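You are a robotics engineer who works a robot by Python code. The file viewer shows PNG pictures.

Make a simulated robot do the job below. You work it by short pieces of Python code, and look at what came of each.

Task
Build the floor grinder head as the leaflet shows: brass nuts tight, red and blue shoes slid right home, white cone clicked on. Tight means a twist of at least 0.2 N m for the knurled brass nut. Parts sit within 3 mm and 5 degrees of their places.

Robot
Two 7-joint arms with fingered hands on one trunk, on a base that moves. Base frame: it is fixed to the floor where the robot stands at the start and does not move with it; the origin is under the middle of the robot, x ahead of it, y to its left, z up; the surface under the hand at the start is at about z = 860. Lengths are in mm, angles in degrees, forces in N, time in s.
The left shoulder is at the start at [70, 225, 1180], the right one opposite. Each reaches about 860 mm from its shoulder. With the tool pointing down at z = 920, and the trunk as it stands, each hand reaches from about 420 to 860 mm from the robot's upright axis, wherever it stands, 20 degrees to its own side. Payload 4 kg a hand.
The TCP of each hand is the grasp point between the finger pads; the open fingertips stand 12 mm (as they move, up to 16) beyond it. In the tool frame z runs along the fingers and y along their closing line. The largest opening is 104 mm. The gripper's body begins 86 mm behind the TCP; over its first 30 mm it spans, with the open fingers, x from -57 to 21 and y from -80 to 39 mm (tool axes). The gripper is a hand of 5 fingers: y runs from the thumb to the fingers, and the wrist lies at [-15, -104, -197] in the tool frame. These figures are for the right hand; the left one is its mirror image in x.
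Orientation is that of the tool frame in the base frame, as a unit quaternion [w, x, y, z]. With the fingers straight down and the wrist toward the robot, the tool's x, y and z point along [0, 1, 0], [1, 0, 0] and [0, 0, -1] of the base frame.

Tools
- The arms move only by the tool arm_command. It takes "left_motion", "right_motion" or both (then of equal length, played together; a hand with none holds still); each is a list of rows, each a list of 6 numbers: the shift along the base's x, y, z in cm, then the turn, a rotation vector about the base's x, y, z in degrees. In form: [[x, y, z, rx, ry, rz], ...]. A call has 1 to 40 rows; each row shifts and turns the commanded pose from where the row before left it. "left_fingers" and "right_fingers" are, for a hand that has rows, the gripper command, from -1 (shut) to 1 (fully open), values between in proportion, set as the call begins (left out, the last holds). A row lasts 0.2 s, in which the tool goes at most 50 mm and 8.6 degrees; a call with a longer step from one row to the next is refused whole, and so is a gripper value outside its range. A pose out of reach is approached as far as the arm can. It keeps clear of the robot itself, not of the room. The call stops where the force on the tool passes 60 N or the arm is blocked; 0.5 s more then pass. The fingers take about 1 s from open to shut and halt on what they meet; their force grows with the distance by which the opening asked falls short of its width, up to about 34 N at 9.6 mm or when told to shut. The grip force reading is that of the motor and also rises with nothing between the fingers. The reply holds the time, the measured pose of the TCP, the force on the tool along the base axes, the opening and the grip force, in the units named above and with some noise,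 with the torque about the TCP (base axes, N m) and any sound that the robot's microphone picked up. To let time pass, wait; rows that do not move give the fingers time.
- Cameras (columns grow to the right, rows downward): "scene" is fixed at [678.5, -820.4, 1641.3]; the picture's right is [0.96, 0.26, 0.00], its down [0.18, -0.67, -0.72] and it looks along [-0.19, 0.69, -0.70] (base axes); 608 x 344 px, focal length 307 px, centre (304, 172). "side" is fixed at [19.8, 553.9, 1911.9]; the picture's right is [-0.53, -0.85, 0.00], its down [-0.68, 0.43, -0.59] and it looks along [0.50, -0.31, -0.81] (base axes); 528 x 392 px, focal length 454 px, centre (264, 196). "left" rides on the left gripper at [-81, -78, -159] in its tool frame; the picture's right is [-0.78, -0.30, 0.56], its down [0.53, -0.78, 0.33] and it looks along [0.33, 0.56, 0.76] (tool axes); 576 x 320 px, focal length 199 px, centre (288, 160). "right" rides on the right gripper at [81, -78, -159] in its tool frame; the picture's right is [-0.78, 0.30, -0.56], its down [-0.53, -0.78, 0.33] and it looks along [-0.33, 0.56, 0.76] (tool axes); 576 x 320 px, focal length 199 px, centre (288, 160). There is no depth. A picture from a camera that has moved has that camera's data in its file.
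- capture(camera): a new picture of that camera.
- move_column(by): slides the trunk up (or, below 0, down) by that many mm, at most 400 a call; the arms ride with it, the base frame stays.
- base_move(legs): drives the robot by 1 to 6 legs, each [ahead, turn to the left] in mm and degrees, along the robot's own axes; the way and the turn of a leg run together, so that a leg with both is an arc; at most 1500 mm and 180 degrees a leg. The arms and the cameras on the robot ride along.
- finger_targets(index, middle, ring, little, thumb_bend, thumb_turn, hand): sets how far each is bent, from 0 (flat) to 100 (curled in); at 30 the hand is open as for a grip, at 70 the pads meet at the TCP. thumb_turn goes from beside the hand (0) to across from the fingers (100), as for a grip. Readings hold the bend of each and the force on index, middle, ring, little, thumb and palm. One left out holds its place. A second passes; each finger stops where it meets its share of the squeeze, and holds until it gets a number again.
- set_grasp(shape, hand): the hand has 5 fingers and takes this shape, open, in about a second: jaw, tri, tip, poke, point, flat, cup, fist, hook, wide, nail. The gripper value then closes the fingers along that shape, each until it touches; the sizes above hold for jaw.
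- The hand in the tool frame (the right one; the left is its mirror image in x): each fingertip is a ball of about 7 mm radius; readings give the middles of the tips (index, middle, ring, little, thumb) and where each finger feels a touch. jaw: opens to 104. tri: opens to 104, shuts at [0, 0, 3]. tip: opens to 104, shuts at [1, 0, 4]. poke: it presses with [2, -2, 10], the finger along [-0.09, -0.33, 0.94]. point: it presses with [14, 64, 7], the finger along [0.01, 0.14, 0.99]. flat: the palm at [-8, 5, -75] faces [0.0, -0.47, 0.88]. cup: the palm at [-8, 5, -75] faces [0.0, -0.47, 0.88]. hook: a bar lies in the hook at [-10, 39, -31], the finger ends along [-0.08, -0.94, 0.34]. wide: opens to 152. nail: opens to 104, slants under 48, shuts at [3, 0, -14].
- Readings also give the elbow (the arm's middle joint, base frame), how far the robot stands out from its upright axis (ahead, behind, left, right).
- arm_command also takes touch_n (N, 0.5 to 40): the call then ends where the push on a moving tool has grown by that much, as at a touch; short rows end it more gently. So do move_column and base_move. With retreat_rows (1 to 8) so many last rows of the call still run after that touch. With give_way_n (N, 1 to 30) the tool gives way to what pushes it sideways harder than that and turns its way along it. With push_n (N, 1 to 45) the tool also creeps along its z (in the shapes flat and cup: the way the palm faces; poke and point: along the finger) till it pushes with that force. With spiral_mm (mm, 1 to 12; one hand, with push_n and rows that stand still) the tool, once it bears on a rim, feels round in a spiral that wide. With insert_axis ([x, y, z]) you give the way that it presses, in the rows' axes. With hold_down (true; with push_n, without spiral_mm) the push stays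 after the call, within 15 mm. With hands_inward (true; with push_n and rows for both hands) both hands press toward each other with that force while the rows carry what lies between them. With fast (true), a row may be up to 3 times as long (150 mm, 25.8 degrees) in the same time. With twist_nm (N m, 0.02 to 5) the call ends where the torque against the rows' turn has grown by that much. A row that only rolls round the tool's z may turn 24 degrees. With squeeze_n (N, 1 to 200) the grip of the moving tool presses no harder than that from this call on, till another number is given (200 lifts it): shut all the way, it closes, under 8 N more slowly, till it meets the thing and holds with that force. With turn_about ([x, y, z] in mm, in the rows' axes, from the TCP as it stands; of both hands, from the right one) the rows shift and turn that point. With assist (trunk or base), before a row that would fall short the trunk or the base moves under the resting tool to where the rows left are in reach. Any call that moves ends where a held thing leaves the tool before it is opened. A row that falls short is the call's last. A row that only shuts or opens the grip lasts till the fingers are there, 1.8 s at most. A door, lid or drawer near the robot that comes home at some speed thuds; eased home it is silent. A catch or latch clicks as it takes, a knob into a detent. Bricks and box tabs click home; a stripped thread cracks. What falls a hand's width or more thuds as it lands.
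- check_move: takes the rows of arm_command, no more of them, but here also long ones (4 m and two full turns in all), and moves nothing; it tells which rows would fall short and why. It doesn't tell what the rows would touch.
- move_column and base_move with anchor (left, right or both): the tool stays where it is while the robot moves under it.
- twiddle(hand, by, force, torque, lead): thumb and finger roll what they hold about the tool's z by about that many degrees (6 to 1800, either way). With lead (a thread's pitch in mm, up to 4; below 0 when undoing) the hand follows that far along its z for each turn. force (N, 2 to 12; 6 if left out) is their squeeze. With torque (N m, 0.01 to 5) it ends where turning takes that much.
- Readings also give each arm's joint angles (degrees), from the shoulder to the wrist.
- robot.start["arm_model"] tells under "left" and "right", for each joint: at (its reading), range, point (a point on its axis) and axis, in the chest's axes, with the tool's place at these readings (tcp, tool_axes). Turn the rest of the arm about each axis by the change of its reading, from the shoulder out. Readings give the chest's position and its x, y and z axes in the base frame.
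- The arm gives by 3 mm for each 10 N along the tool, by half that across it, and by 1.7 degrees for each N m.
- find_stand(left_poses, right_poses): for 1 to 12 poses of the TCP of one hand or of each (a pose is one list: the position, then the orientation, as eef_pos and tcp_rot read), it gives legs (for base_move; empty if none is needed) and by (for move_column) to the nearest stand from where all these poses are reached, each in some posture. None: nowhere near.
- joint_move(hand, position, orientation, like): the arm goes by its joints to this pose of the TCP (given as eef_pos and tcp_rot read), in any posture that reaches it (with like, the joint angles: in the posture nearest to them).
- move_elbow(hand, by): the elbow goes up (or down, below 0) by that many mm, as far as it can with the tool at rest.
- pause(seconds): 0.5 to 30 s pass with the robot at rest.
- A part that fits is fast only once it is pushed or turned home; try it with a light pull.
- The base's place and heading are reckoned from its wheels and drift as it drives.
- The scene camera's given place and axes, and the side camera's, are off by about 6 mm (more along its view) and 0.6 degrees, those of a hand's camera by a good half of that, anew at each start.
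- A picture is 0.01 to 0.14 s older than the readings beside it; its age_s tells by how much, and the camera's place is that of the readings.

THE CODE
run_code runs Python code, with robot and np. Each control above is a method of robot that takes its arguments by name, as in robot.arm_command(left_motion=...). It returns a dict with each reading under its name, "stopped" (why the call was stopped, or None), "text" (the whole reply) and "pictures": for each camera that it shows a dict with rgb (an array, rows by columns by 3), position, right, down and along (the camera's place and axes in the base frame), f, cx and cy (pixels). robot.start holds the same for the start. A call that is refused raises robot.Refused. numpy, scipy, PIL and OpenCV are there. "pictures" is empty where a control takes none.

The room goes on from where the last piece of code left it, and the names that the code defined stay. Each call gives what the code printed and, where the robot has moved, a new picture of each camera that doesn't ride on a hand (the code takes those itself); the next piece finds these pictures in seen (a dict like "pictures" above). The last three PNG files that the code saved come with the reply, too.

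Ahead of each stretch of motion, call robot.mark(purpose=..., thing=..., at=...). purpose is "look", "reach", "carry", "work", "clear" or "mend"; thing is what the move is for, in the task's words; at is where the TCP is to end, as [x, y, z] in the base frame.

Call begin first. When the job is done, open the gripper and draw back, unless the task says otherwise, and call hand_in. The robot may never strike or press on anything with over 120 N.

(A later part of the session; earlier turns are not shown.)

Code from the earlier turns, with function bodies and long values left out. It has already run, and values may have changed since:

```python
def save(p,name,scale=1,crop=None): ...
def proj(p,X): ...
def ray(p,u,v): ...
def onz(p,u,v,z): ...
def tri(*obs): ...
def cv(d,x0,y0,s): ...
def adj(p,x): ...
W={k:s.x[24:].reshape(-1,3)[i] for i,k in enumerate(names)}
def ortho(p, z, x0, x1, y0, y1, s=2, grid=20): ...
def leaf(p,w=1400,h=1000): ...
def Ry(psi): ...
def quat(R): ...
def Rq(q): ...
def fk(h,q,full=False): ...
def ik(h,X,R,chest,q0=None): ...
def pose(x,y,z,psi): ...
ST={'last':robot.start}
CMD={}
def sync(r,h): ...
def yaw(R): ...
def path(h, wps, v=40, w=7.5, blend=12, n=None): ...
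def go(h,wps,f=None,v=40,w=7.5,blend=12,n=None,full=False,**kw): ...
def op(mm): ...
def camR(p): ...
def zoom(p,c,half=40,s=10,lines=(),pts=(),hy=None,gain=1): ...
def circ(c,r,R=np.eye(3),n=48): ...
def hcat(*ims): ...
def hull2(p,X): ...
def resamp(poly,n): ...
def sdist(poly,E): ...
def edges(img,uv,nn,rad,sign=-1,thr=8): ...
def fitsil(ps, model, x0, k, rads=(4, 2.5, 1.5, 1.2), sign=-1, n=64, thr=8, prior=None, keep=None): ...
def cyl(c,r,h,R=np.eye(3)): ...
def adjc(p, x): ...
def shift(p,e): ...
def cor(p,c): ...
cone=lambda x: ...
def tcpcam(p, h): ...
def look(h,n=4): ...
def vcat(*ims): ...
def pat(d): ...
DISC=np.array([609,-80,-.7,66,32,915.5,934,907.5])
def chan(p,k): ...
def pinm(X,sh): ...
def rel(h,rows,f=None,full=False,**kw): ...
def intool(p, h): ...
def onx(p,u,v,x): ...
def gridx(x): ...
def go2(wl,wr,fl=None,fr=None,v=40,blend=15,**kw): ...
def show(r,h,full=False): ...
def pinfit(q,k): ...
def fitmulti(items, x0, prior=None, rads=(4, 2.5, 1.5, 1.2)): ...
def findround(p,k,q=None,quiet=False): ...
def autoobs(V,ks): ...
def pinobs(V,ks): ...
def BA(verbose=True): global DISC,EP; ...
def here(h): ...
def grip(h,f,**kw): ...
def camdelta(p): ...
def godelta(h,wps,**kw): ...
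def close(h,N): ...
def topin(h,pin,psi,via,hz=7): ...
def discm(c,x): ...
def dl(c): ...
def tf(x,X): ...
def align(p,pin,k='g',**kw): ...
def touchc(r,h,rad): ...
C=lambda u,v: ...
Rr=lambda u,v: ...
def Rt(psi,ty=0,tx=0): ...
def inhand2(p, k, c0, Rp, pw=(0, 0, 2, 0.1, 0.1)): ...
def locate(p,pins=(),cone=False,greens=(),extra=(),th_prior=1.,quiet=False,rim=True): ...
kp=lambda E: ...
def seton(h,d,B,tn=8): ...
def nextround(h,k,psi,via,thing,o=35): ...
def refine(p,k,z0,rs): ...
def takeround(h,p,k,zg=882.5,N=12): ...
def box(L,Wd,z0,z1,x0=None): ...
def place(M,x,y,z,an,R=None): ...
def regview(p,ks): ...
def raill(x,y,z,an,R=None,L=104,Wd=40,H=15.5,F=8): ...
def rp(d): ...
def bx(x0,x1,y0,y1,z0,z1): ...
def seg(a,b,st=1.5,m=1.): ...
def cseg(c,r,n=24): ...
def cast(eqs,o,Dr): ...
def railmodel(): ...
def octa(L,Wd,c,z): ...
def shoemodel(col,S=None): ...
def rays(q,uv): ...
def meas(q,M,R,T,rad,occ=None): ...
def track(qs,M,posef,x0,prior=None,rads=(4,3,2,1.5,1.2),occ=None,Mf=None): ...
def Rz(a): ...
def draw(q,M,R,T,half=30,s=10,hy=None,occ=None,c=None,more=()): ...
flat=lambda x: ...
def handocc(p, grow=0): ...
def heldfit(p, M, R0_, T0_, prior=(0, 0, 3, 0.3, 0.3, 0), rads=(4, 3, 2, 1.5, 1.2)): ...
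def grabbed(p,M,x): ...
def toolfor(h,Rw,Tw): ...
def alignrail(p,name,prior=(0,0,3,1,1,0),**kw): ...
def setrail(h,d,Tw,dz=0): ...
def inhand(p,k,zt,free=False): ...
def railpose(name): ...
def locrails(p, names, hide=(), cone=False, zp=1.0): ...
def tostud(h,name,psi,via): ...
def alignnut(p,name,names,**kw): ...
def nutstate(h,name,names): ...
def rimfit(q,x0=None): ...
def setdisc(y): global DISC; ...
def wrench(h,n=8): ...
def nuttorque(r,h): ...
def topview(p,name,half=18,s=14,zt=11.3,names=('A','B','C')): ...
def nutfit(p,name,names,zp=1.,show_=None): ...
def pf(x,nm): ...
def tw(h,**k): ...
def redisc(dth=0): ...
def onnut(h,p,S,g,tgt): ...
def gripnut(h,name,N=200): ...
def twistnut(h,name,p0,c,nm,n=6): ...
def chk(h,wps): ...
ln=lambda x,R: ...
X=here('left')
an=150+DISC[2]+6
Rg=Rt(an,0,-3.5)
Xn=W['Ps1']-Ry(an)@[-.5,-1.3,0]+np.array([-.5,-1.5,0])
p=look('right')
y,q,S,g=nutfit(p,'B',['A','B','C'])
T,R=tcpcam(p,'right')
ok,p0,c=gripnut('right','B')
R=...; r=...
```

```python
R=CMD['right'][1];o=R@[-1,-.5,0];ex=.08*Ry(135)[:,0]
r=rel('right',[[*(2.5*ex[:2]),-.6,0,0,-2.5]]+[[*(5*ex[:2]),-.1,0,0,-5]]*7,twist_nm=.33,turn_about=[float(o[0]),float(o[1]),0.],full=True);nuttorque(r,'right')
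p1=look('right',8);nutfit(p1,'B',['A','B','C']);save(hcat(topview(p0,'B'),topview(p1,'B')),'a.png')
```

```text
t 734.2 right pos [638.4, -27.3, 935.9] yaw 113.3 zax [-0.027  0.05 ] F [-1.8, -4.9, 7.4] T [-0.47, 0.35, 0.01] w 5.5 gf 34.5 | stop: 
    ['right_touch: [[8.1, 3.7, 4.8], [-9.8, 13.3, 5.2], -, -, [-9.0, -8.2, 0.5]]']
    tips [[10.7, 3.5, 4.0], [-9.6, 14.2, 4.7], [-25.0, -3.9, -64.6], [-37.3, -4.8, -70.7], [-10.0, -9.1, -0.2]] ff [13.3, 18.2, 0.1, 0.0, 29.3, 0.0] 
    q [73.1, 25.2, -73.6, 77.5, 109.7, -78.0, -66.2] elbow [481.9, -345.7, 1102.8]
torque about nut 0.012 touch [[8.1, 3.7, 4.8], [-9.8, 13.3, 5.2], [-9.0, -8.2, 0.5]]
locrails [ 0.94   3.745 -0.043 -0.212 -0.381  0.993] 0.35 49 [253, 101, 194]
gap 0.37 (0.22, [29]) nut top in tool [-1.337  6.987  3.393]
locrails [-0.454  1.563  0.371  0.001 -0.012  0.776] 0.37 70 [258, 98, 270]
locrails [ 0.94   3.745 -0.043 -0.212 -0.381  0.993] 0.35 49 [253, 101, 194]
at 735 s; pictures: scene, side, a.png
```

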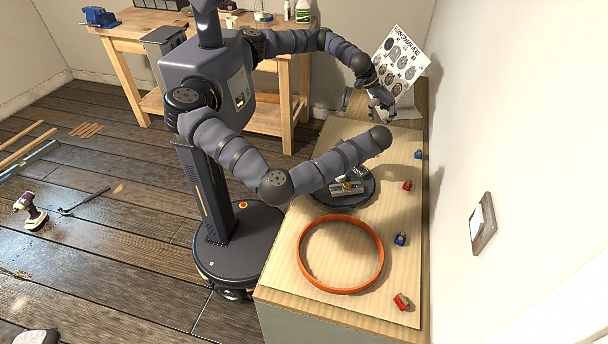

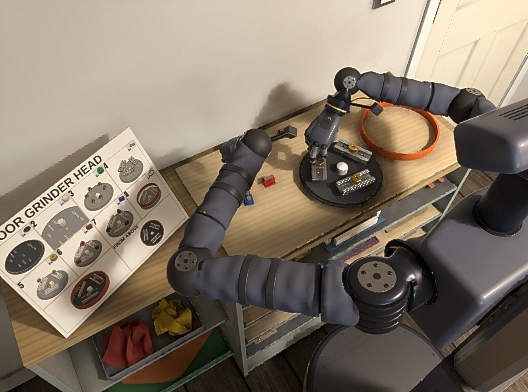

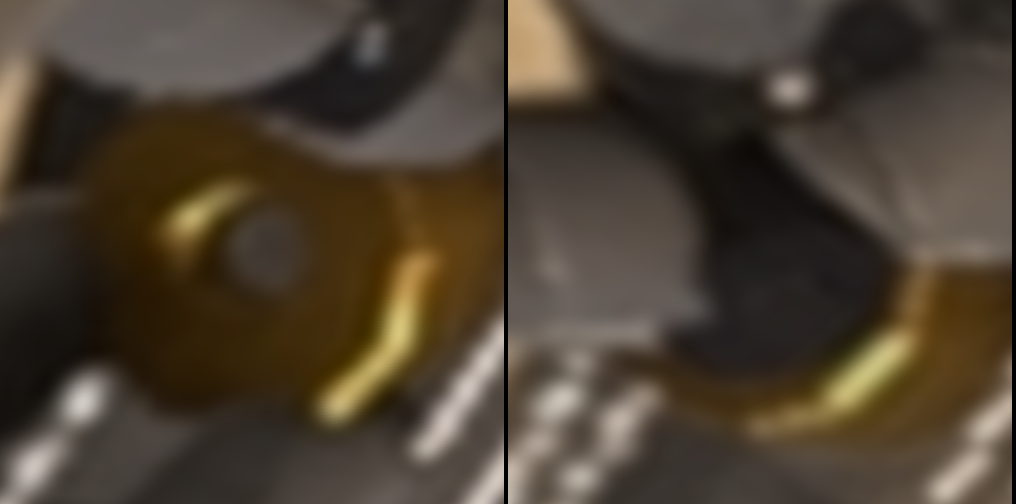

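```python
robot.mark(purpose='mend',thing='brass nut',at=[640.,-22.,935.])
r=grip('right',op(38),squeeze_n=12)
r=robot.pause(seconds=.5);ST['last']=r;sync(r,'right');show(r,'right')
redisc(.5)
an=150+DISC[2]+6;Rg=Rt(an,0,-6);X=here('right')
r=go('right',[((X[0],X[1],946),None),((X[0],X[1]+2,947),Rg)],v=12,blend=2,full=True)
p=look('right',8);y,q,S,g=nutfit(p,'B',['A','B','C']);save(hcat(topview(p0,'B'),topview(p,'B')),'a.png')
r=onnut('right',p,S,.9,[-.6,-3.3,-.3])
p=look('right');y,q,S,g=nutfit(p,'B',['A','B','C'])
T,R=tcpcam(p,'right');c=R.T@(S+[0,0,11.9]-T);print(c)
```

```text
t 737.7 right pos [648.3, -27.9, 938.9] yaw 112.2 zax [-0.001  0.055] F [0.3, 1.0, 0.2] T [0.03, -0.01, -0.01] w 40.6 gf 0.0 | stop: 
    ['right_mean force: [2.04, -2.04, 3.91]']
    tips [[9.1, 31.0, 5.4], [-9.0, 26.4, 4.5], [-23.8, -7.2, -55.9], [-36.5, -8.0, -61.5], [0.4, -27.1, 3.1]] ff [0.0, 0.0, 0.1, 0.1, 0.0, 0.0] 
    q [73.4, 25.3, -73.1, 76.7, 108.9, -77.1, -66.4] elbow [483.1, -347.8, 1108.8]
t 738.2 right pos [648.2, -27.7, 939.1] yaw 112.1 zax [0.001 0.057] F [-2.0, 2.1, -1.3] T [-0.02, 0.0, 0.0] w 39.0 gf 0.0 | stop: 
    ['right_mean force: [-1.01, 1.22, -0.62]']
(array([603.793, -74.456]), 0.16, [88]) (array([604.122, -74.499]), 0.1, [112])
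[603.996 -74.482  -4.839]
t 740.4 right pos [638.7, -22.3, 942.0] yaw 152.5 zax [-0.112  0.035] F [0.4, -0.9, 1.4] T [-0.01, 0.04, -0.02] w 37.2 gf 0.1 | stop: 
    tips [[8.9, 25.5, 4.1], [-9.0, 26.4, 4.5], [-23.8, -7.2, -55.9], [-36.5, -8.0, -61.5], [0.4, -27.1, 3.1]] ff [0.0, 0.1, 0.0, 0.1, 0.1, 0.0] 
    q [77.9, 7.9, -75.9, 50.1, 114.4, -107.1, -104.6] elbow [508.3, -251.8, 1122.7]
locrails [-0.053  1.775  0.955  0.174 -0.223  1.037] 0.38 73 [250, 126, 299]
gap 0.33 (0.24, [52]) nut top in tool [-3.596 -1.608  6.226]
locrails [ 0.047 -0.823  0.377  0.005 -0.016  0.276] 0.37 69 [258, 98, 270]
locrails [-0.053  1.775  0.955  0.174 -0.223  1.037] 0.38 73 [250, 126, 299]
t 741.7 right pos [636.8, -19.1, 933.7] yaw 152.2 zax [-0.111  0.038] F [0.2, 0.5, 0.5] T [0.04, -0.01, -0.01] w 37.2 gf 0.0 | stop: 
    tips [[8.9, 25.5, 4.1], [-9.0, 26.4, 4.5], [-23.8, -7.2, -55.9], [-36.5, -8.0, -61.5], [0.4, -27.1, 3.1]] ff [0.0, 0.0, 0.1, 0.0, 0.0, 0.1] 
    q [77.3, 7.4, -76.0, 49.5, 113.9, -106.5, -104.9] elbow [510.3, -244.2, 1118.9]
locrails [-1.037  1.421  0.723  0.032 -0.234  1.133] 0.4 73 [252, 114, 296]
gap 0.3 (0.25, [53]) nut top in tool [-0.69  -2.369 -0.824]
[-0.677 -2.299 -1.422]
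at 742 s; pictures: scene, side, a.png
```

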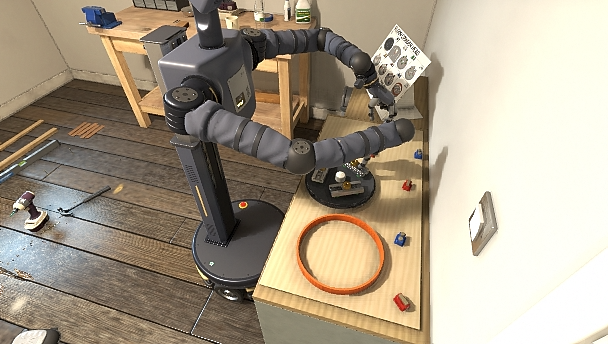

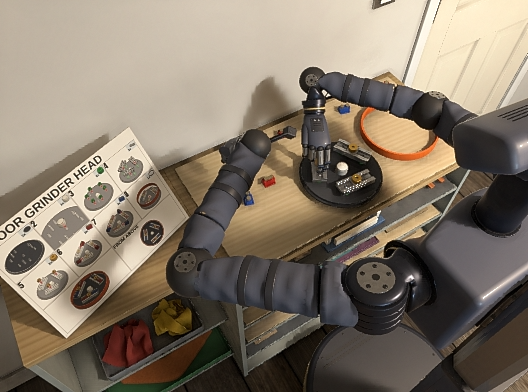

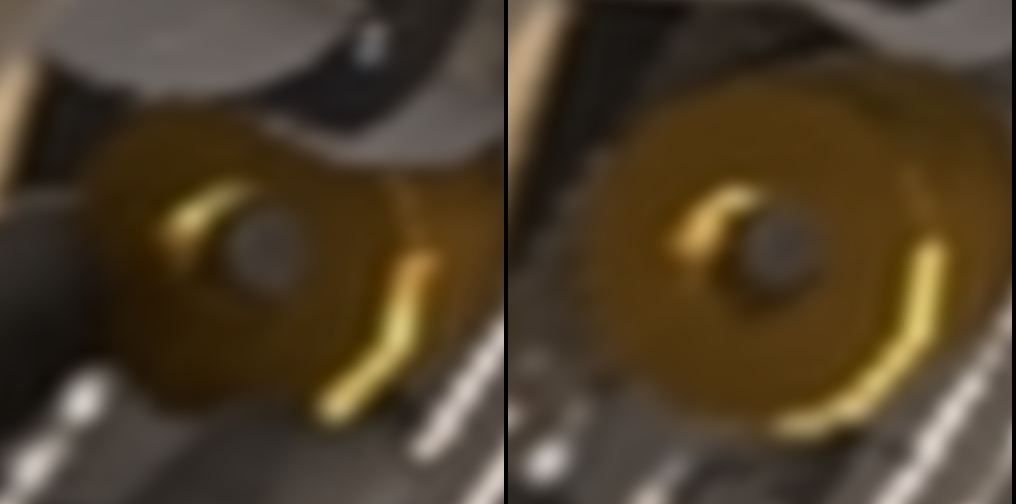

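```python
robot.mark(purpose='work',thing='brass nut',at=[637.,-19.,934.5])
o=CMD['right'][1]@[0,1,0]
r=rel('right',[[o[0],o[1],.8]])
ok,p0,c=gripnut('right','B',28);print(ok,c)
def step(h,name,c,deg,nm,sx=.08,dz=0):
    R=CMD[h][1];o=R@[c[0],c[1],0];ex=sx*R[:,0];n=int(round(deg/4.3));a=deg/n
    r=rel(h,[[*(a*ex[:2]),dz/n,0,0,-a]]*n,twist_nm=nm,turn_about=[float(o[0]),float(o[1]),0.],full=True);tz=nuttorque(r,h)
    p=look(h,8);y,q,S,g=nutfit(p,name,['A','B','C']);T,R=tcpcam(p,h);c=R.T@(S+[0,0,11.5]-T);print('nut',c);return tz,p,c,r
if c[2]<1.5 and abs(c[0])<3:
    tz,p1,c,r=step('right','B',c,17,.36)
    save(hcat(topview(p0,'B'),topview(p1,'B')),'a.png')
```

```text
t 742.5 right pos [636.7, -18.7, 936.9] yaw 152.2 zax [-0.112  0.035] F [0.7, 0.4, 0.4] T [0.0, 0.0, -0.01] w 37.2 gf 0.1 | stop: 
t 744.4 right pos [636.0, -20.3, 937.2] yaw 152.3 zax [-0.113  0.037] F [1.3, -1.3, 3.2] T [0.06, 0.02, 0.02] w 10.3 gf 28.1 | stop: 
    ['right_mean force: [-0.13, -0.51, 0.91]', 'right_touch: [[5.4, 5.9, 4.1], [-7.8, 7.7, 10.9], -, -, [-1.8, -15.4, 2.0]]']
    tips [[6.7, 7.6, 2.5], [-11.1, 9.1, 4.2], [-24.8, -6.9, -61.1], [-36.7, -8.3, -66.3], [-1.3, -16.4, 1.4]] ff [9.0, 11.1, 0.1, 0.0, 20.0, 0.0] 
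    q [77.3, 7.6, -75.8, 49.9, 114.0, -106.7, -104.6] elbow [510.6, -248.5, 1121.5]
t 745.0 right pos [637.5, -18.0, 937.1] yaw 152.2 zax [-0.113  0.037] F [0.6, -2.8, 3.6] T [0.12, 0.11, -0.03] w 6.4 gf 28.0 | stop: 
    ['right_mean force: [0.85, -2.46, 2.97]', 'right_touch: [[6.6, 6.5, 4.5], [-3.5, 7.7, 10.3], -, -, [0.1, -14.8, 1.8]]']
    tips [[8.1, 7.4, 3.5], [-8.3, 9.8, 4.9], [-25.1, -5.9, -65.4], [-35.6, -6.2, -70.4], [-0.6, -16.8, 1.6]] ff [16.6, 18.0, 0.0, 0.2, 26.6, 0.1] 
    q [77.4, 7.6, -75.8, 49.8, 114.1, -106.7, -104.6] elbow [511.1, -246.7, 1119.5]
locrails [-0.585  1.562  2.291 -0.026 -0.222  1.228] 0.39 72 [255, 98, 297]
gap -0.5 (0.33, [25]) nut top in tool [-1.947 -3.076  2.256]
False [-1.947 -3.076  2.256]
at 745 s; pictures: scene, side
```

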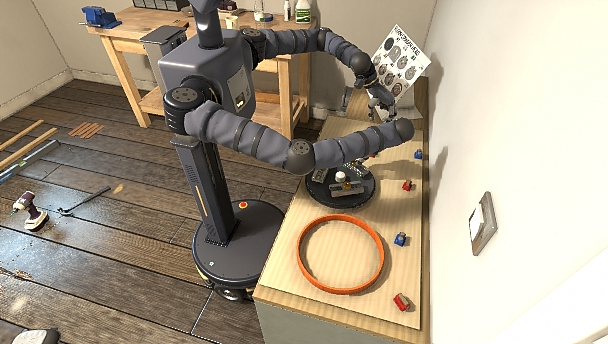

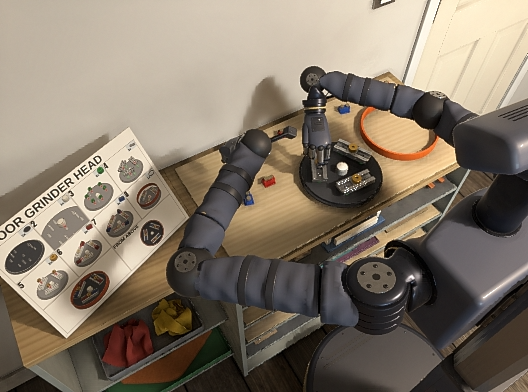

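```python
tz,p1,c,r=step('right','B',[-1,-3],17,.38,dz=-1.0)
save(hcat(topview(p0,'B'),topview(p1,'B')),'a.png')
```

```text
t 746.7 right pos [633.9, -19.2, 938.5] yaw 135.5 zax [-0.102  0.068] F [1.4, -2.5, 3.2] T [0.02, 0.08, 0.15] w 4.1 gf 27.4 | stop: 
    ['right_touch: [[8.7, 1.5, 0.8], [-6.0, 8.5, 12.3], -, -, [-4.8, -14.9, 2.0]]']
    tips [[10.2, 2.3, 2.5], [-8.3, 9.8, 4.9], [-24.2, -3.1, -65.0], [-36.1, -4.5, -70.3], [-5.3, -15.2, 1.6]] ff [7.3, 16.8, 0.1, 0.1, 28.3, 0.0] 
    q [74.3, 15.0, -72.5, 60.8, 114.4, -95.9, -88.5] elbow [502.5, -292.5, 1104.7]
torque about nut 0.152 touch [[8.7, 1.5, 0.8], [-6.0, 8.5, 12.3], [-4.8, -14.9, 2.0]]
locrails [ 0.412  1.968  0.734 -0.087 -0.025  0.854] 0.33 45 [278, 110, 263]
gap 2.26 (0.42, [22]) nut top in tool [-5.104 -3.014 -0.022]
nut [-5.15  -3.227  1.721]
locrails [-0.585  1.562  2.291 -0.026 -0.222  1.228] 0.39 72 [255, 98, 297]
locrails [ 0.412  1.968  0.734 -0.087 -0.025  0.854] 0.33 45 [278, 110, 263]
at 747 s; pictures: scene, side, a.png
```

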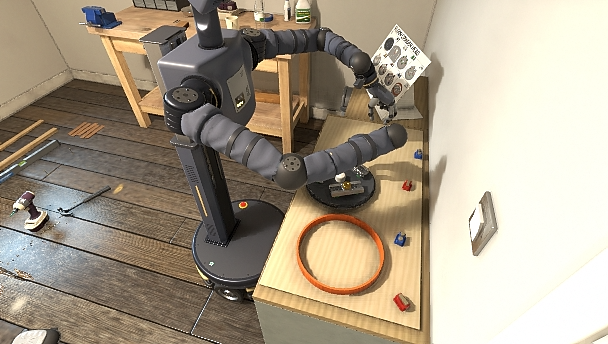

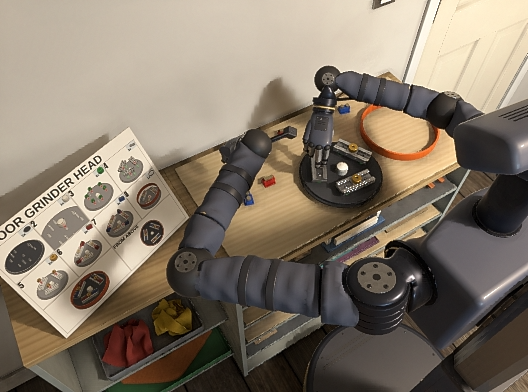

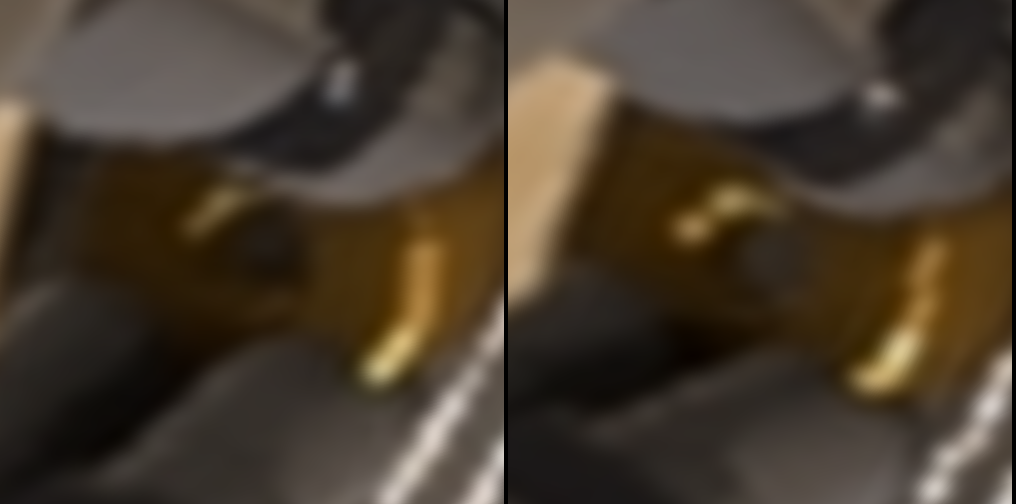

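```python
tz,p2,c,r=step('right','B',[-5,-3],17,.15,sx=0,dz=-1.2)
save(hcat(topview(p1,'B'),topview(p2,'B')),'a.png')
```

```text
t 747.9 right pos [635.8, -18.2, 937.5] yaw 118.4 zax [-0.069  0.092] F [-0.1, -2.6, 5.0] T [0.18, -0.17, -0.13] w 0.0 gf 27.8 | stop: 
    tips [[9.4, -0.1, 2.8], [-7.8, 11.1, 7.2], [-24.2, -3.1, -65.0], [-37.2, -5.5, -70.4], [-12.5, -10.9, -0.8]] ff [0.1, 0.0, 0.0, 0.1, 0.0, 0.0] 
    q [72.3, 22.3, -72.0, 72.4, 112.7, -82.2, -72.2] elbow [489.7, -331.7, 1101.2]
torque about nut -0.130 touch None
locrails [ 0.556  6.705  1.435 -0.174 -0.284  1.413] 0.37 43 [254, 73, 173]
gap -2.87 (0.53, [19]) nut top in tool [-8.749 -1.573  6.293]
nut [-8.704 -1.182  2.947]
locrails [ 0.412  1.968  0.734 -0.087 -0.025  0.854] 0.33 45 [278, 110, 263]
locrails [ 0.556  6.705  1.435 -0.174 -0.284  1.413] 0.37 43 [254, 73, 173]
at 748 s; pictures: scene, side, a.png
```

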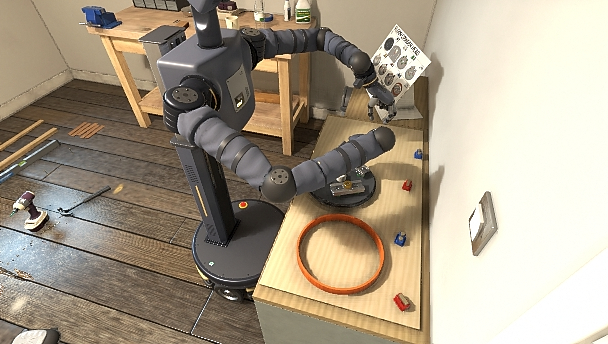

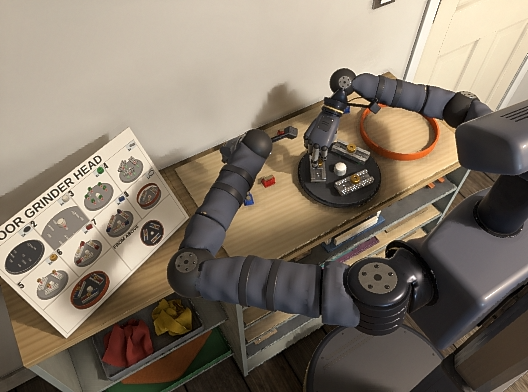

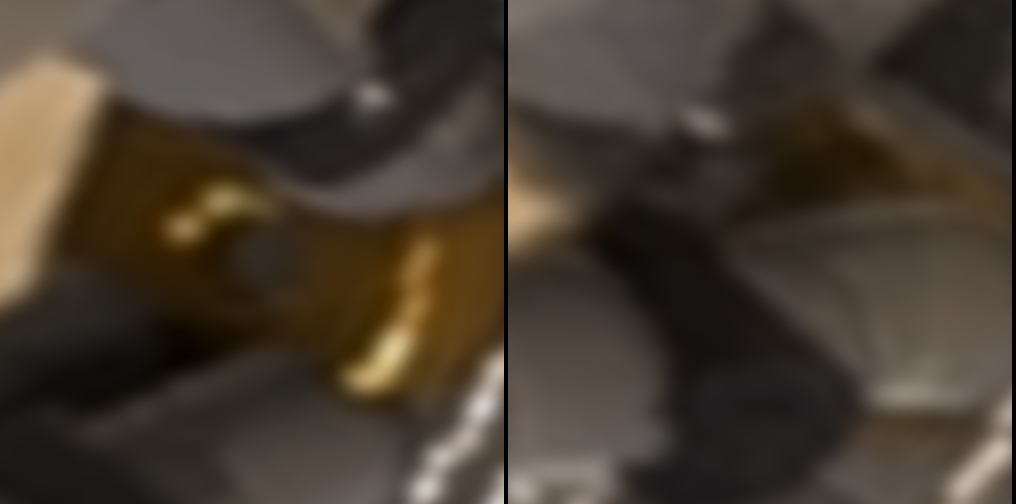

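```python
robot.mark(purpose='mend',thing='brass nut',at=[636.,-16.,950.])
r=rel('right',[[0,0,3],[0,0,4],[0,0,4],[0,0,0],[0,0,0]],f=op(38),squeeze_n=12,full=True)
redisc(1.3)
p=look('right',8);y,q,S,g=nutfit(p,'B',['A','B','C'])
save(hcat(zoom(q,S+[0,0,10],63,4,gain=1.4),topview(p,'B')),'a.png')
```

```text
t 750.1 right pos [635.4, -17.1, 944.7] yaw 118.2 zax [-0.068  0.092] F [-0.1, -0.1, -0.4] T [0.0, -0.02, -0.02] w 40.5 gf 0.2 | stop: 
    ['right_mean force: [-0.29, 3.06, 1.67]']
    tips [[8.4, 25.6, 3.9], [-9.2, 26.2, 4.8], [-24.5, -6.8, -55.6], [-35.8, -8.6, -62.6], [0.1, -29.7, 2.6]] ff [0.0, 0.1, 0.0, 0.1, 0.0, 0.0] 
    q [72.8, 22.4, -71.6, 72.9, 112.8, -82.7, -71.4] elbow [485.3, -331.0, 1105.3]
(array([605.469, -70.209]), 0.14, [89]) (array([605.528, -69.84 ]), 0.13, [118])
[605.506 -69.974  -3.539]
locrails [-1.247  0.662  0.35  -0.218 -0.377  0.163] 0.33 50 [254, 99, 182]
gap 1.17 (0.39, [54]) nut top in tool [-6.085 -1.571  9.022]
locrails [-1.247  0.662  0.35  -0.218 -0.377  0.163] 0.33 50 [254, 99, 182]
at 750 s; pictures: scene, side, a.png
```

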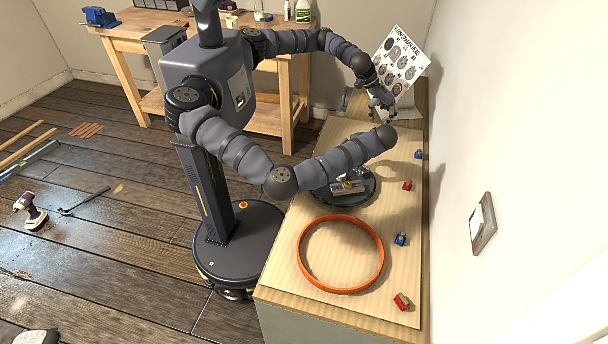

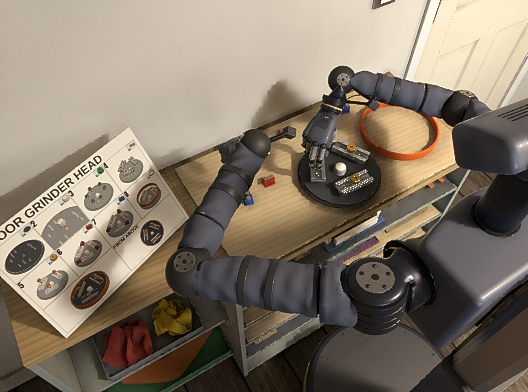

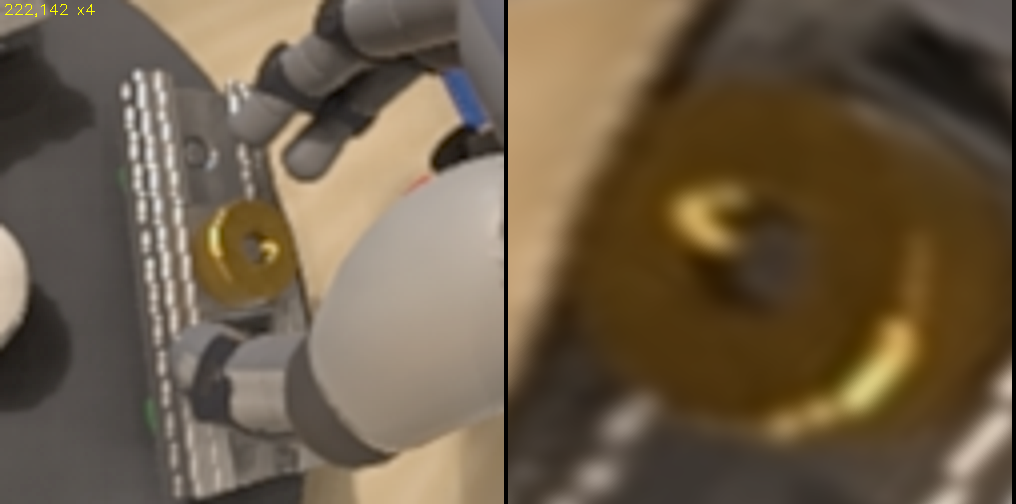

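```python
robot.mark(purpose='clear',thing='brass nut',at=[720.,-330.,985.])
X=here('right')
r=go('right',[((X[0],X[1],978),None),((720,-330,985),41)],blend=10)
r=robot.set_grasp(shape='tip',hand='left');ST['last']=r;sync(r,'left')
an=-30+DISC[2]+4;Rg=Rt(an,0,-2);Xn=W['Ps1']-Ry(an)@[0,-1,0]+np.array([0,.8,0])
robot.mark(purpose='reach',thing='brass nut',at=[float(Xn[0]),float(Xn[1]),935.])
r=go('left',[((Xn[0],Xn[1],970),Rg),((Xn[0],Xn[1],945),None)],f=op(35),blend=8,full=True)
p=look('left',6);y,q,S,g=nutfit(p,'B',['A','B','C']);pB0=p;save(topview(p,'B'),'a.png')
r=onnut('left',p,S,0,[0,-.5,-.5])
p=look('left');y,q,S,g=nutfit(p,'B',['A','B','C'])
T,R=tcpcam(p,'left');c=R.T@(S+[0,0,11]-T);print(c)
```

```text
t 753.2 right pos [718.2, -329.7, 987.5] yaw 40.8 zax [-0.002  0.005] F [-0.2, 0.0, 1.0] T [0.02, -0.02, 0.03] w 37.8 gf 0.1 | stop: 
t 756.4 left pos [641.5, -11.7, 942.9] yaw -29.9 zax [ 0.036 -0.009] F [-0.7, -0.4, -0.5] T [0.02, -0.02, -0.03] w 35.8 gf 0.1 | stop: 
    tips [[-0.1, 23.8, 3.7], [8.7, -4.3, -47.5], [24.7, -8.0, -54.9], [35.7, -8.1, -61.6], [-0.1, -25.2, 3.3]] ff [0.0, 0.0, 0.0, 0.1, 0.0, 0.0] 
    q [75.9, 26.6, -82.2, 108.8, 47.1, -71.4, 54.5] elbow [482.4, 356.5, 1111.6]
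locrails [ 0.363 -0.16  -0.029 -0.17  -0.076 -0.053] 0.27 87 [274, 164, 279]
gap 0.12 (0.29, [55]) nut top in tool [-1.463  0.985  8.349]
locrails [ 0.363 -0.16  -0.029 -0.17  -0.076 -0.053] 0.27 87 [274, 164, 279]
t 757.7 left pos [643.0, -13.7, 934.7] yaw -29.7 zax [ 0.035 -0.012] F [-0.1, 0.5, -0.9] T [0.01, -0.02, 0.01] w 36.8 gf 0.0 | stop: 
    tips [[-0.1, 23.8, 3.7], [8.7, -4.3, -47.5], [24.7, -8.0, -54.9], [35.7, -8.1, -61.6], [-0.1, -25.2, 3.3]] ff [0.1, 0.1, 0.0, 0.1, 0.0, 0.0] 
    q [75.0, 26.4, -82.6, 108.2, 46.1, -70.6, 54.5] elbow [481.5, 353.0, 1107.9]
locrails [-0.087  1.927  0.782 -0.049  0.009 -0.022] 0.27 76 [271, 138, 275]
gap 0.09 (0.37, [55]) nut top in tool [-0.566 -0.754 -0.355]
[-0.567 -0.758 -0.27 ]
at 758 s; pictures: scene, side, a.png
```

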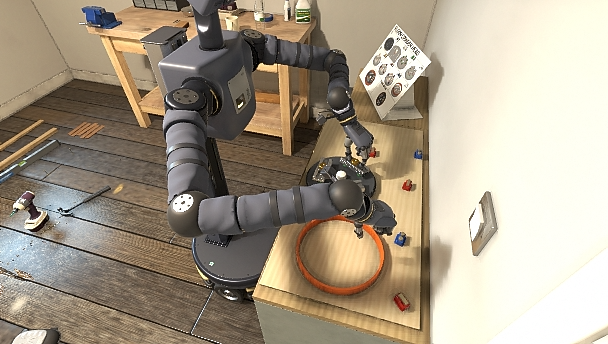

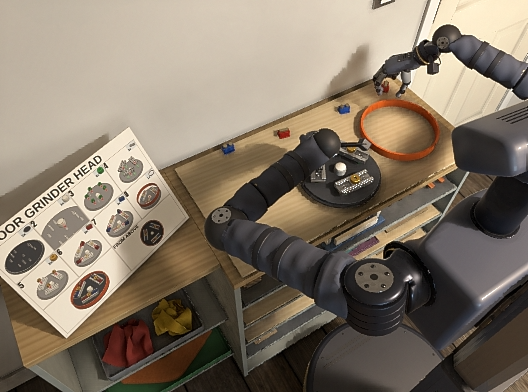

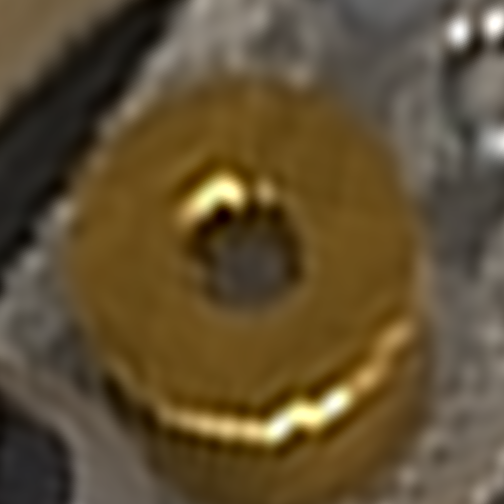

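```python
robot.mark(purpose='work',thing='brass nut',at=[643.,-14.,934.7])
ok,p0,c=gripnut('left','B',27);print(c)
tc=touchc(ST['last'],'left',12.4)
if tc is not None and len(tc[1])==2 and abs(c[0])<2.5:
    tz,p1,c,r=step('left','B',c,21,.3,sx=0,dz=-.3)
    save(hcat(topview(p0,'B'),topview(p1,'B')),'a.png')
```

```text
t 759.4 left pos [643.3, -14.0, 934.3] yaw -29.8 zax [ 0.035 -0.012] F [0.6, -1.7, 0.4] T [0.0, 0.0, -0.03] w 20.3 gf 26.8 | stop: 
    ['left_mean force: [0.26, -0.11, -0.01]', 'left_touch: [[-1.6, 9.6, 3.3], -, -, -, [-1.0, -14.1, 2.3]]']
    tips [[-2.2, 13.4, 3.2], [7.8, -2.2, -51.0], [23.8, -7.6, -59.9], [37.4, -7.2, -66.2], [0.4, -18.6, 2.6]] ff [23.6, 0.1, 0.0, 0.0, 22.5, 0.0] 
    q [75.0, 26.4, -82.6, 108.1, 46.1, -70.6, 54.5] elbow [481.5, 353.0, 1107.9]
t 760.0 left pos [643.0, -14.2, 934.3] yaw -30.1 zax [ 0.036 -0.014] F [-0.4, -1.1, 0.6] T [0.02, 0.01, -0.11] w 20.0 gf 26.3 | stop: 
    ['left_mean force: [0.35, -0.96, 0.08]', 'left_touch: [[-0.4, 10.9, 3.4], -, -, -, [-0.8, -14.2, 2.5]]']
    tips [[-1.3, 14.5, 3.1], [8.3, -0.5, -54.6], [25.3, -7.8, -63.4], [38.6, -6.1, -69.0], [0.4, -18.6, 2.6]] ff [24.2, 0.0, 0.0, 0.1, 24.4, 0.0] 
    q [75.0, 26.4, -82.6, 108.1, 46.1, -70.5, 54.4] elbow [481.5, 353.0, 1107.9]
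locrails [-1.655 -0.109 -0.64  -0.109 -0.038 -0.18 ] 0.28 74 [269, 143, 276]
gap 0.13 (0.28, [47]) nut top in tool [-0.958 -0.665 -0.751]
[-0.958 -0.665 -0.751]
t 761.5 left pos [642.1, -15.0, 936.9] yaw -51.0 zax [ 0.032 -0.031] F [0.8, -0.7, 2.1] T [0.08, 0.08, -0.02] w 17.9 gf 26.9 | stop: 
    tips [[-0.7, 9.9, 1.7], [7.4, -2.2, -58.5], [24.7, -4.9, -66.8], [37.2, -5.5, -71.0], [-2.6, -15.4, 2.0]] ff [0.0, 0.0, 0.0, 0.0, 0.0, 0.0] 
    q [77.4, 29.8, -83.5, 104.2, 62.3, -56.8, 27.2] elbow [477.8, 372.8, 1117.4]
torque about nut -0.020 touch None
locrails [-1.469 -0.291  1.046 -0.093  0.005 -0.099] 0.27 100 [280, 181, 236]
gap 0.36 (0.4, [35]) nut top in tool [-1.445 -0.787  1.074]
nut [-1.445 -0.781  0.933]
locrails [-1.655 -0.109 -0.64  -0.109 -0.038 -0.18 ] 0.28 74 [269, 143, 276]
locrails [-1.469 -0.291  1.046 -0.093  0.005 -0.099] 0.27 100 [280, 181, 236]
at 762 s; pictures: scene, side, a.png
```

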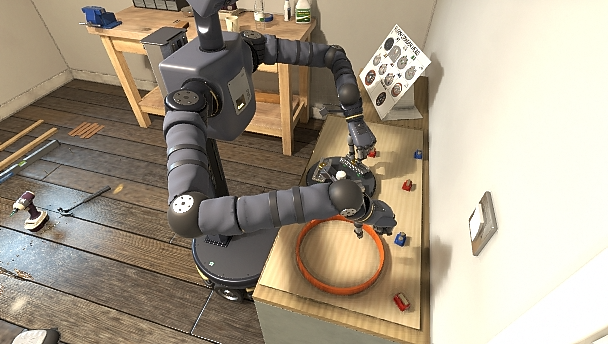

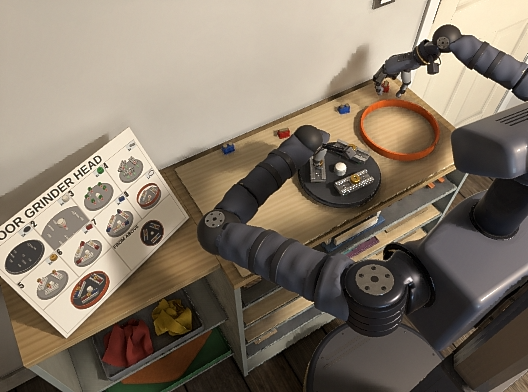

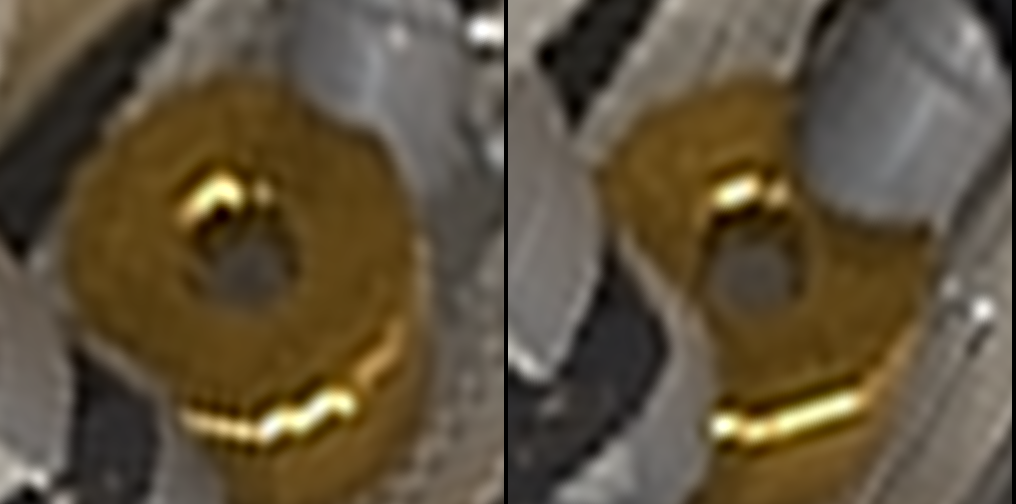

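```python
robot.mark(purpose='mend',thing='brass nut',at=[643.,-14.,934.5])
r=grip('left',op(34),squeeze_n=12)
r=robot.pause(seconds=.5);ST['last']=r;sync(r,'left');show(r,'left',True)
p=look('left',6);y,q,S,g=nutfit(p,'B',['A','B','C']);T,R=tcpcam(p,'left');d=S+[0,0,11]-T
an=-30+DISC[2]+6;Rg=Rt(an,0,-2);X=here('left');Xn=X+d-Rg@[0,-.5,-.8]
r=go('left',[((X[0],X[1],X[2]+4),None),((Xn[0],Xn[1],X[2]+4),Rg)],v=12,blend=2,full=True)
p=look('left',6);y,q,S,g=nutfit(p,'B',['A','B','C']);save(hcat(topview(pB0,'B'),topview(p,'B')),'a.png')
r=onnut('left',p,S,0,[0,-.5,-1.0])
p=look('left');y,q,S,g=nutfit(p,'B',['A','B','C'])
T,R=tcpcam(p,'left');c=R.T@(S+[0,0,11]-T);print(c)
```

```text
t 762.7 left pos [642.5, -15.5, 936.2] yaw -50.7 zax [ 0.028 -0.026] F [-0.9, 1.0, 6.3] T [0.12, 0.11, -0.01] w 33.7 gf 0.1 | stop: 
    ['left_mean force: [-0.4, 0.51, 5.75]', 'left_touch: [-, -, -, -, [0.5, -28.9, 11.1]]']
    tips [[0.0, 23.8, 3.7], [7.7, -4.3, -47.9], [25.4, -7.4, -56.4], [36.9, -8.8, -61.8], [0.5, -24.9, 2.7]] ff [0.0, 0.1, 0.0, 0.1, 5.8, 0.0] 
    q [77.5, 29.6, -83.5, 104.1, 62.4, -57.1, 27.3] elbow [476.4, 374.3, 1118.3]
t 763.2 left pos [642.5, -15.5, 936.3] yaw -50.7 zax [ 0.028 -0.024] F [-1.2, 1.1, 6.7] T [0.15, 0.15, -0.01] w 33.7 gf 0.0 | stop: 
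    ['left_mean force: [-0.52, -0.12, 6.64]', 'left_touch: [-, -, -, -, [1.8, -28.6, 11.0]]']
    tips [[0.0, 23.8, 3.7], [9.3, -4.1, -47.0], [23.6, -7.0, -55.1], [35.9, -7.5, -61.7], [0.5, -24.9, 2.7]] ff [0.1, 0.1, 0.0, 0.1, 7.0, 0.0] 
    q [77.6, 29.6, -83.5, 104.1, 62.5, -57.2, 27.2] elbow [477.3, 373.0, 1114.2]
locrails [ 0.395 -0.461  1.609 -0.049  0.06  -0.391] 0.23 97 [275, 169, 236]
gap 0.06 (0.44, [56]) nut top in tool [-0.547 -0.191  1.818]
t 764.6 left pos [643.7, -15.0, 937.3] yaw -27.3 zax [ 0.03  -0.019] F [-0.6, 0.4, 0.2] T [0.02, 0.03, 0.01] w 34.0 gf 0.0 | stop: 
    tips [[0.0, 23.8, 3.7], [9.3, -4.1, -47.0], [24.8, -6.9, -55.1], [35.9, -7.5, -61.7], [0.5, -24.9, 2.7]] ff [0.1, 0.1, 0.1, 0.1, 0.0, 0.1] 
    q [76.2, 25.8, -82.6, 108.2, 46.5, -72.2, 57.5] elbow [485.4, 351.6, 1110.8]
locrails [ 0.335 -0.221  0.444 -0.    -0.031 -0.019] 0.28 78 [275, 154, 287]
gap 0.1 (0.29, [53]) nut top in tool [-0.217 -1.247  3.267]
locrails [ 0.363 -0.16  -0.029 -0.17  -0.076 -0.053] 0.27 87 [274, 164, 279]
locrails [ 0.335 -0.221  0.444 -0.    -0.031 -0.019] 0.28 78 [275, 154, 287]
t 765.4 left pos [641.4, -15.7, 933.9] yaw -27.6 zax [ 0.029 -0.02 ] F [-0.4, -0.1, 0.1] T [-0.02, 0.01, -0.03] w 34.0 gf 0.0 | stop: 
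    tips [[0.0, 23.8, 3.7], [9.3, -4.1, -47.0], [24.8, -6.9, -55.1], [35.9, -7.5, -61.7], [0.5, -24.9, 2.7]] ff [0.1, 0.0, 0.0, 0.0, 0.0, 0.0] 
    q [75.6, 25.8, -82.9, 108.1, 45.9, -71.8, 57.5] elbow [483.1, 351.9, 1104.7]
locrails [ 0.007  0.688  0.219 -0.098 -0.044 -0.364] 0.27 71 [272, 138, 286]
gap -0.06 (0.33, [54]) nut top in tool [ 0.298 -1.099 -1.193]
[ 0.298 -1.097 -1.25 ]
at 765 s; pictures: scene, side, a.png
```

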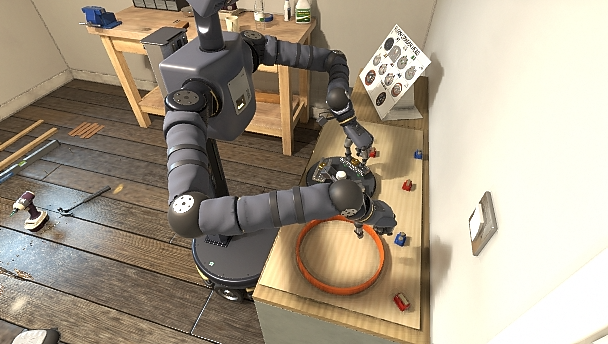

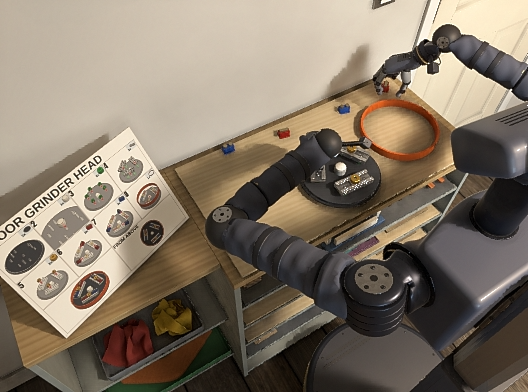

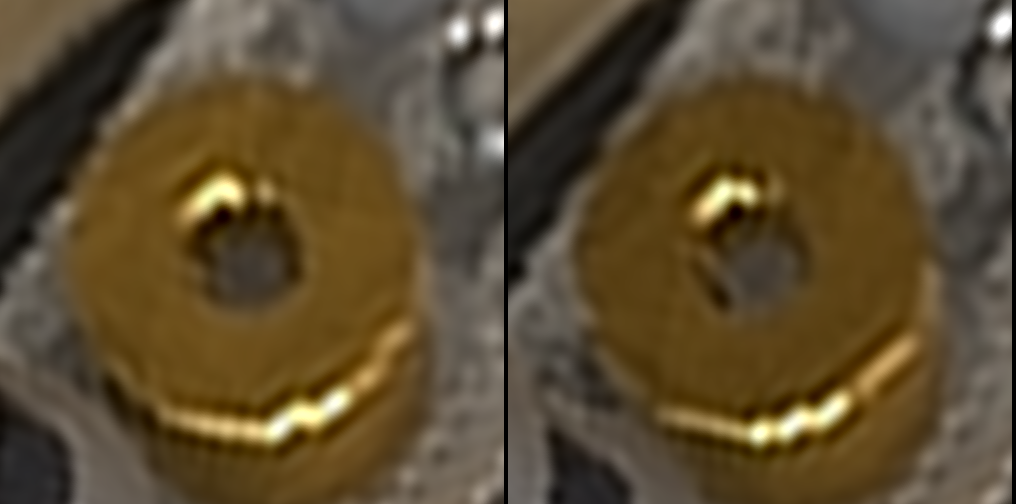

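```python
robot.mark(purpose='work',thing='brass nut',at=[642.,-15.,933.5])
r=grip('left',-1,squeeze_n=24)
tc=touchc(r,'left',12.4);p0=p
if tc is not None and len(tc[1])==2:
    tz,p1,c,r=step('left','B',[0,-1],21,.3,sx=0,dz=-2.2)
    save(hcat(topview(p0,'B'),topview(p1,'B')),'a.png')
```

```text
t 766.5 left pos [642.5, -17.3, 933.4] yaw -27.4 zax [ 0.029 -0.017] F [1.2, 0.2, 0.4] T [0.04, 0.01, 0.0] w 18.6 gf 24.2 | stop: 
    ['left_mean force: [0.4, 0.31, 0.23]', 'left_touch: [[-2.3, 8.5, 4.2], -, -, -, [-0.4, -14.9, 1.6]]']
    tips [[-3.1, 12.4, 3.6], [7.9, -2.3, -49.2], [23.8, -6.6, -56.6], [36.8, -7.5, -63.4], [0.5, -18.3, 1.5]] ff [17.5, 0.1, 0.0, 0.1, 16.4, 0.0] 
    q [75.7, 25.7, -82.9, 108.0, 45.9, -71.8, 57.5] elbow [483.1, 351.9, 1104.7]
t 768.3 left pos [642.7, -15.2, 936.6] yaw -48.6 zax [ 0.025 -0.033] F [1.3, -2.1, 3.1] T [0.09, 0.13, -0.05] w 11.4 gf 24.3 | stop: 
    tips [[-0.6, 9.8, 4.3], [8.2, -2.3, -57.6], [25.1, -4.9, -65.8], [38.3, -4.7, -70.6], [-0.6, -16.3, 2.2]] ff [0.0, 0.0, 0.0, 0.0, 0.1, 0.0] 
    q [77.4, 29.4, -83.5, 104.5, 60.9, -57.8, 30.4] elbow [477.6, 367.7, 1115.2]
torque about nut -0.050 touch None
locrails [-0.735 -0.483  0.638 -0.098  0.029 -0.083] 0.26 99 [278, 175, 243]
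gap 0.26 (0.4, [34]) nut top in tool [-0.629 -1.623  1.509]
nut [-0.63  -1.613  1.27 ]
locrails [ 0.007  0.688  0.219 -0.098 -0.044 -0.364] 0.27 71 [272, 138, 286]
locrails [-0.735 -0.483  0.638 -0.098  0.029 -0.083] 0.26 99 [278, 175, 243]
at 769 s; pictures: scene, side, a.png
```

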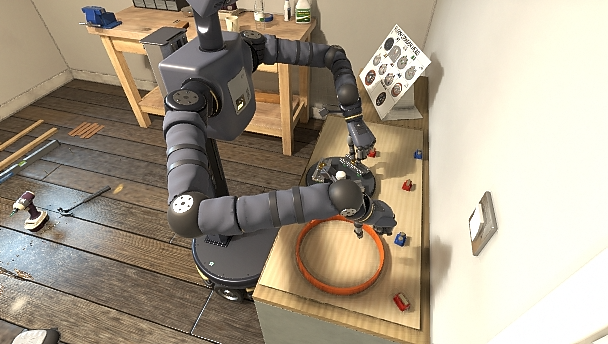

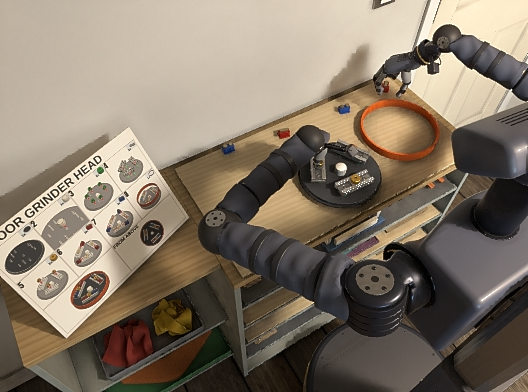

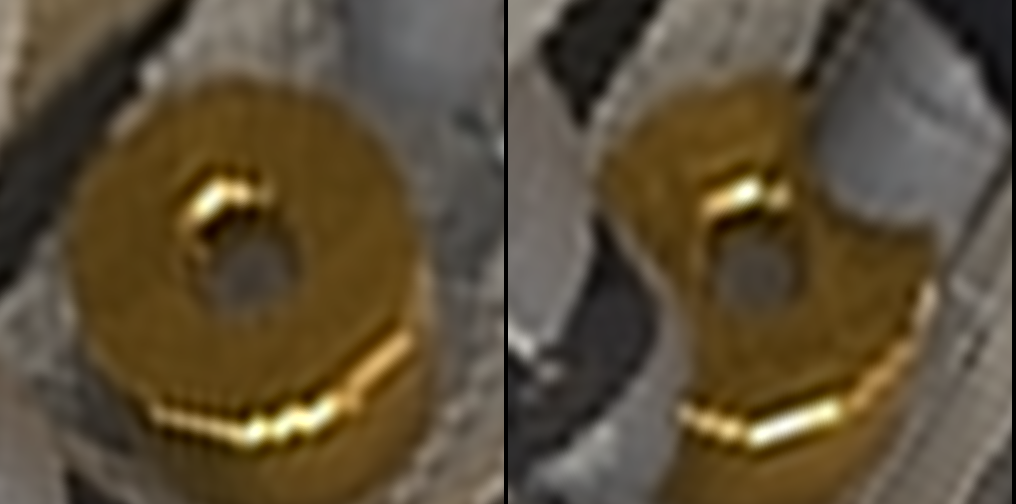

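```python
for i in range(3):
    r=robot.pause(seconds=.5);ST['last']=r;show(r,'left',True);print(r['left_bend'])
p=look('left',6);save(hcat(zoom(p,(297,195),31,8,gain=1.3),topview(p,'B')),'a.png')
```

```text
t 769.2 left pos [641.5, -16.8, 936.5] yaw -48.6 zax [ 0.023 -0.034] F [1.0, -1.4, 4.7] T [-0.05, 0.07, -0.05] w 8.2 gf 23.6 | stop: 
    ['left_mean force: [-0.63, -0.61, 8.42]']
    tips [[-1.3, 9.6, 4.3], [8.2, -2.3, -57.6], [25.1, -4.9, -65.8], [38.3, -4.7, -70.6], [4.2, -15.6, 2.0]] ff [0.0, 0.0, 0.0, 0.0, 0.0, 0.0] 
    q [77.3, 29.5, -83.4, 104.6, 61.0, -57.8, 30.5] elbow [477.6, 367.7, 1115.2]
[67.0, 100.0, 100.0, 100.0, 63.0, 100.0]
t 769.9 left pos [641.3, -18.2, 935.9] yaw -48.8 zax [ 0.024 -0.036] F [-1.1, -1.3, 11.1] T [-0.12, 0.08, 0.12] w 4.5 gf 23.6 | stop: 
    ['left_mean force: [0.02, -2.25, 7.76]', 'left_touch: [[-1.5, 7.5, 5.1], -, -, -, [5.3, -14.7, 3.6]]']
    tips [[-2.0, 7.9, 4.9], [8.2, -1.3, -58.9], [25.1, -4.9, -65.8], [38.3, -4.7, -70.6], [6.0, -16.6, 3.4]] ff [23.8, 0.1, 0.1, 0.0, 23.8, 0.0] 
    q [77.3, 29.4, -83.4, 104.5, 60.9, -57.7, 30.5] elbow [477.0, 373.0, 1116.0]
[67.0, 100.0, 100.0, 100.0, 64.0, 100.0]
t 770.6 left pos [641.0, -17.9, 935.8] yaw -48.6 zax [ 0.019 -0.038] F [-2.4, -2.8, 8.7] T [-0.26, 0.13, 0.13] w 2.3 gf 24.3 | stop: 
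    ['left_mean force: [-0.58, -1.93, 7.53]', 'left_touch: [[-2.3, 8.5, 5.0], -, -, -, [6.7, -14.7, 3.5]]']
    tips [[-2.0, 7.9, 4.9], [8.1, -0.9, -58.1], [25.1, -4.9, -65.8], [38.3, -4.7, -70.6], [8.5, -15.9, 1.6]] ff [25.8, 0.0, 0.0, 0.0, 24.9, 0.0] 
    q [77.2, 29.4, -83.4, 104.5, 61.0, -57.7, 30.7] elbow [474.4, 371.8, 1116.4]
[67.0, 100.0, 100.0, 100.0, 64.0, 100.0]
locrails [-0.02   1.224 -0.335  0.034  0.088 -0.527] 0.2 100 [278, 144, 238]
at 772 s; pictures: scene, side, a.png
```

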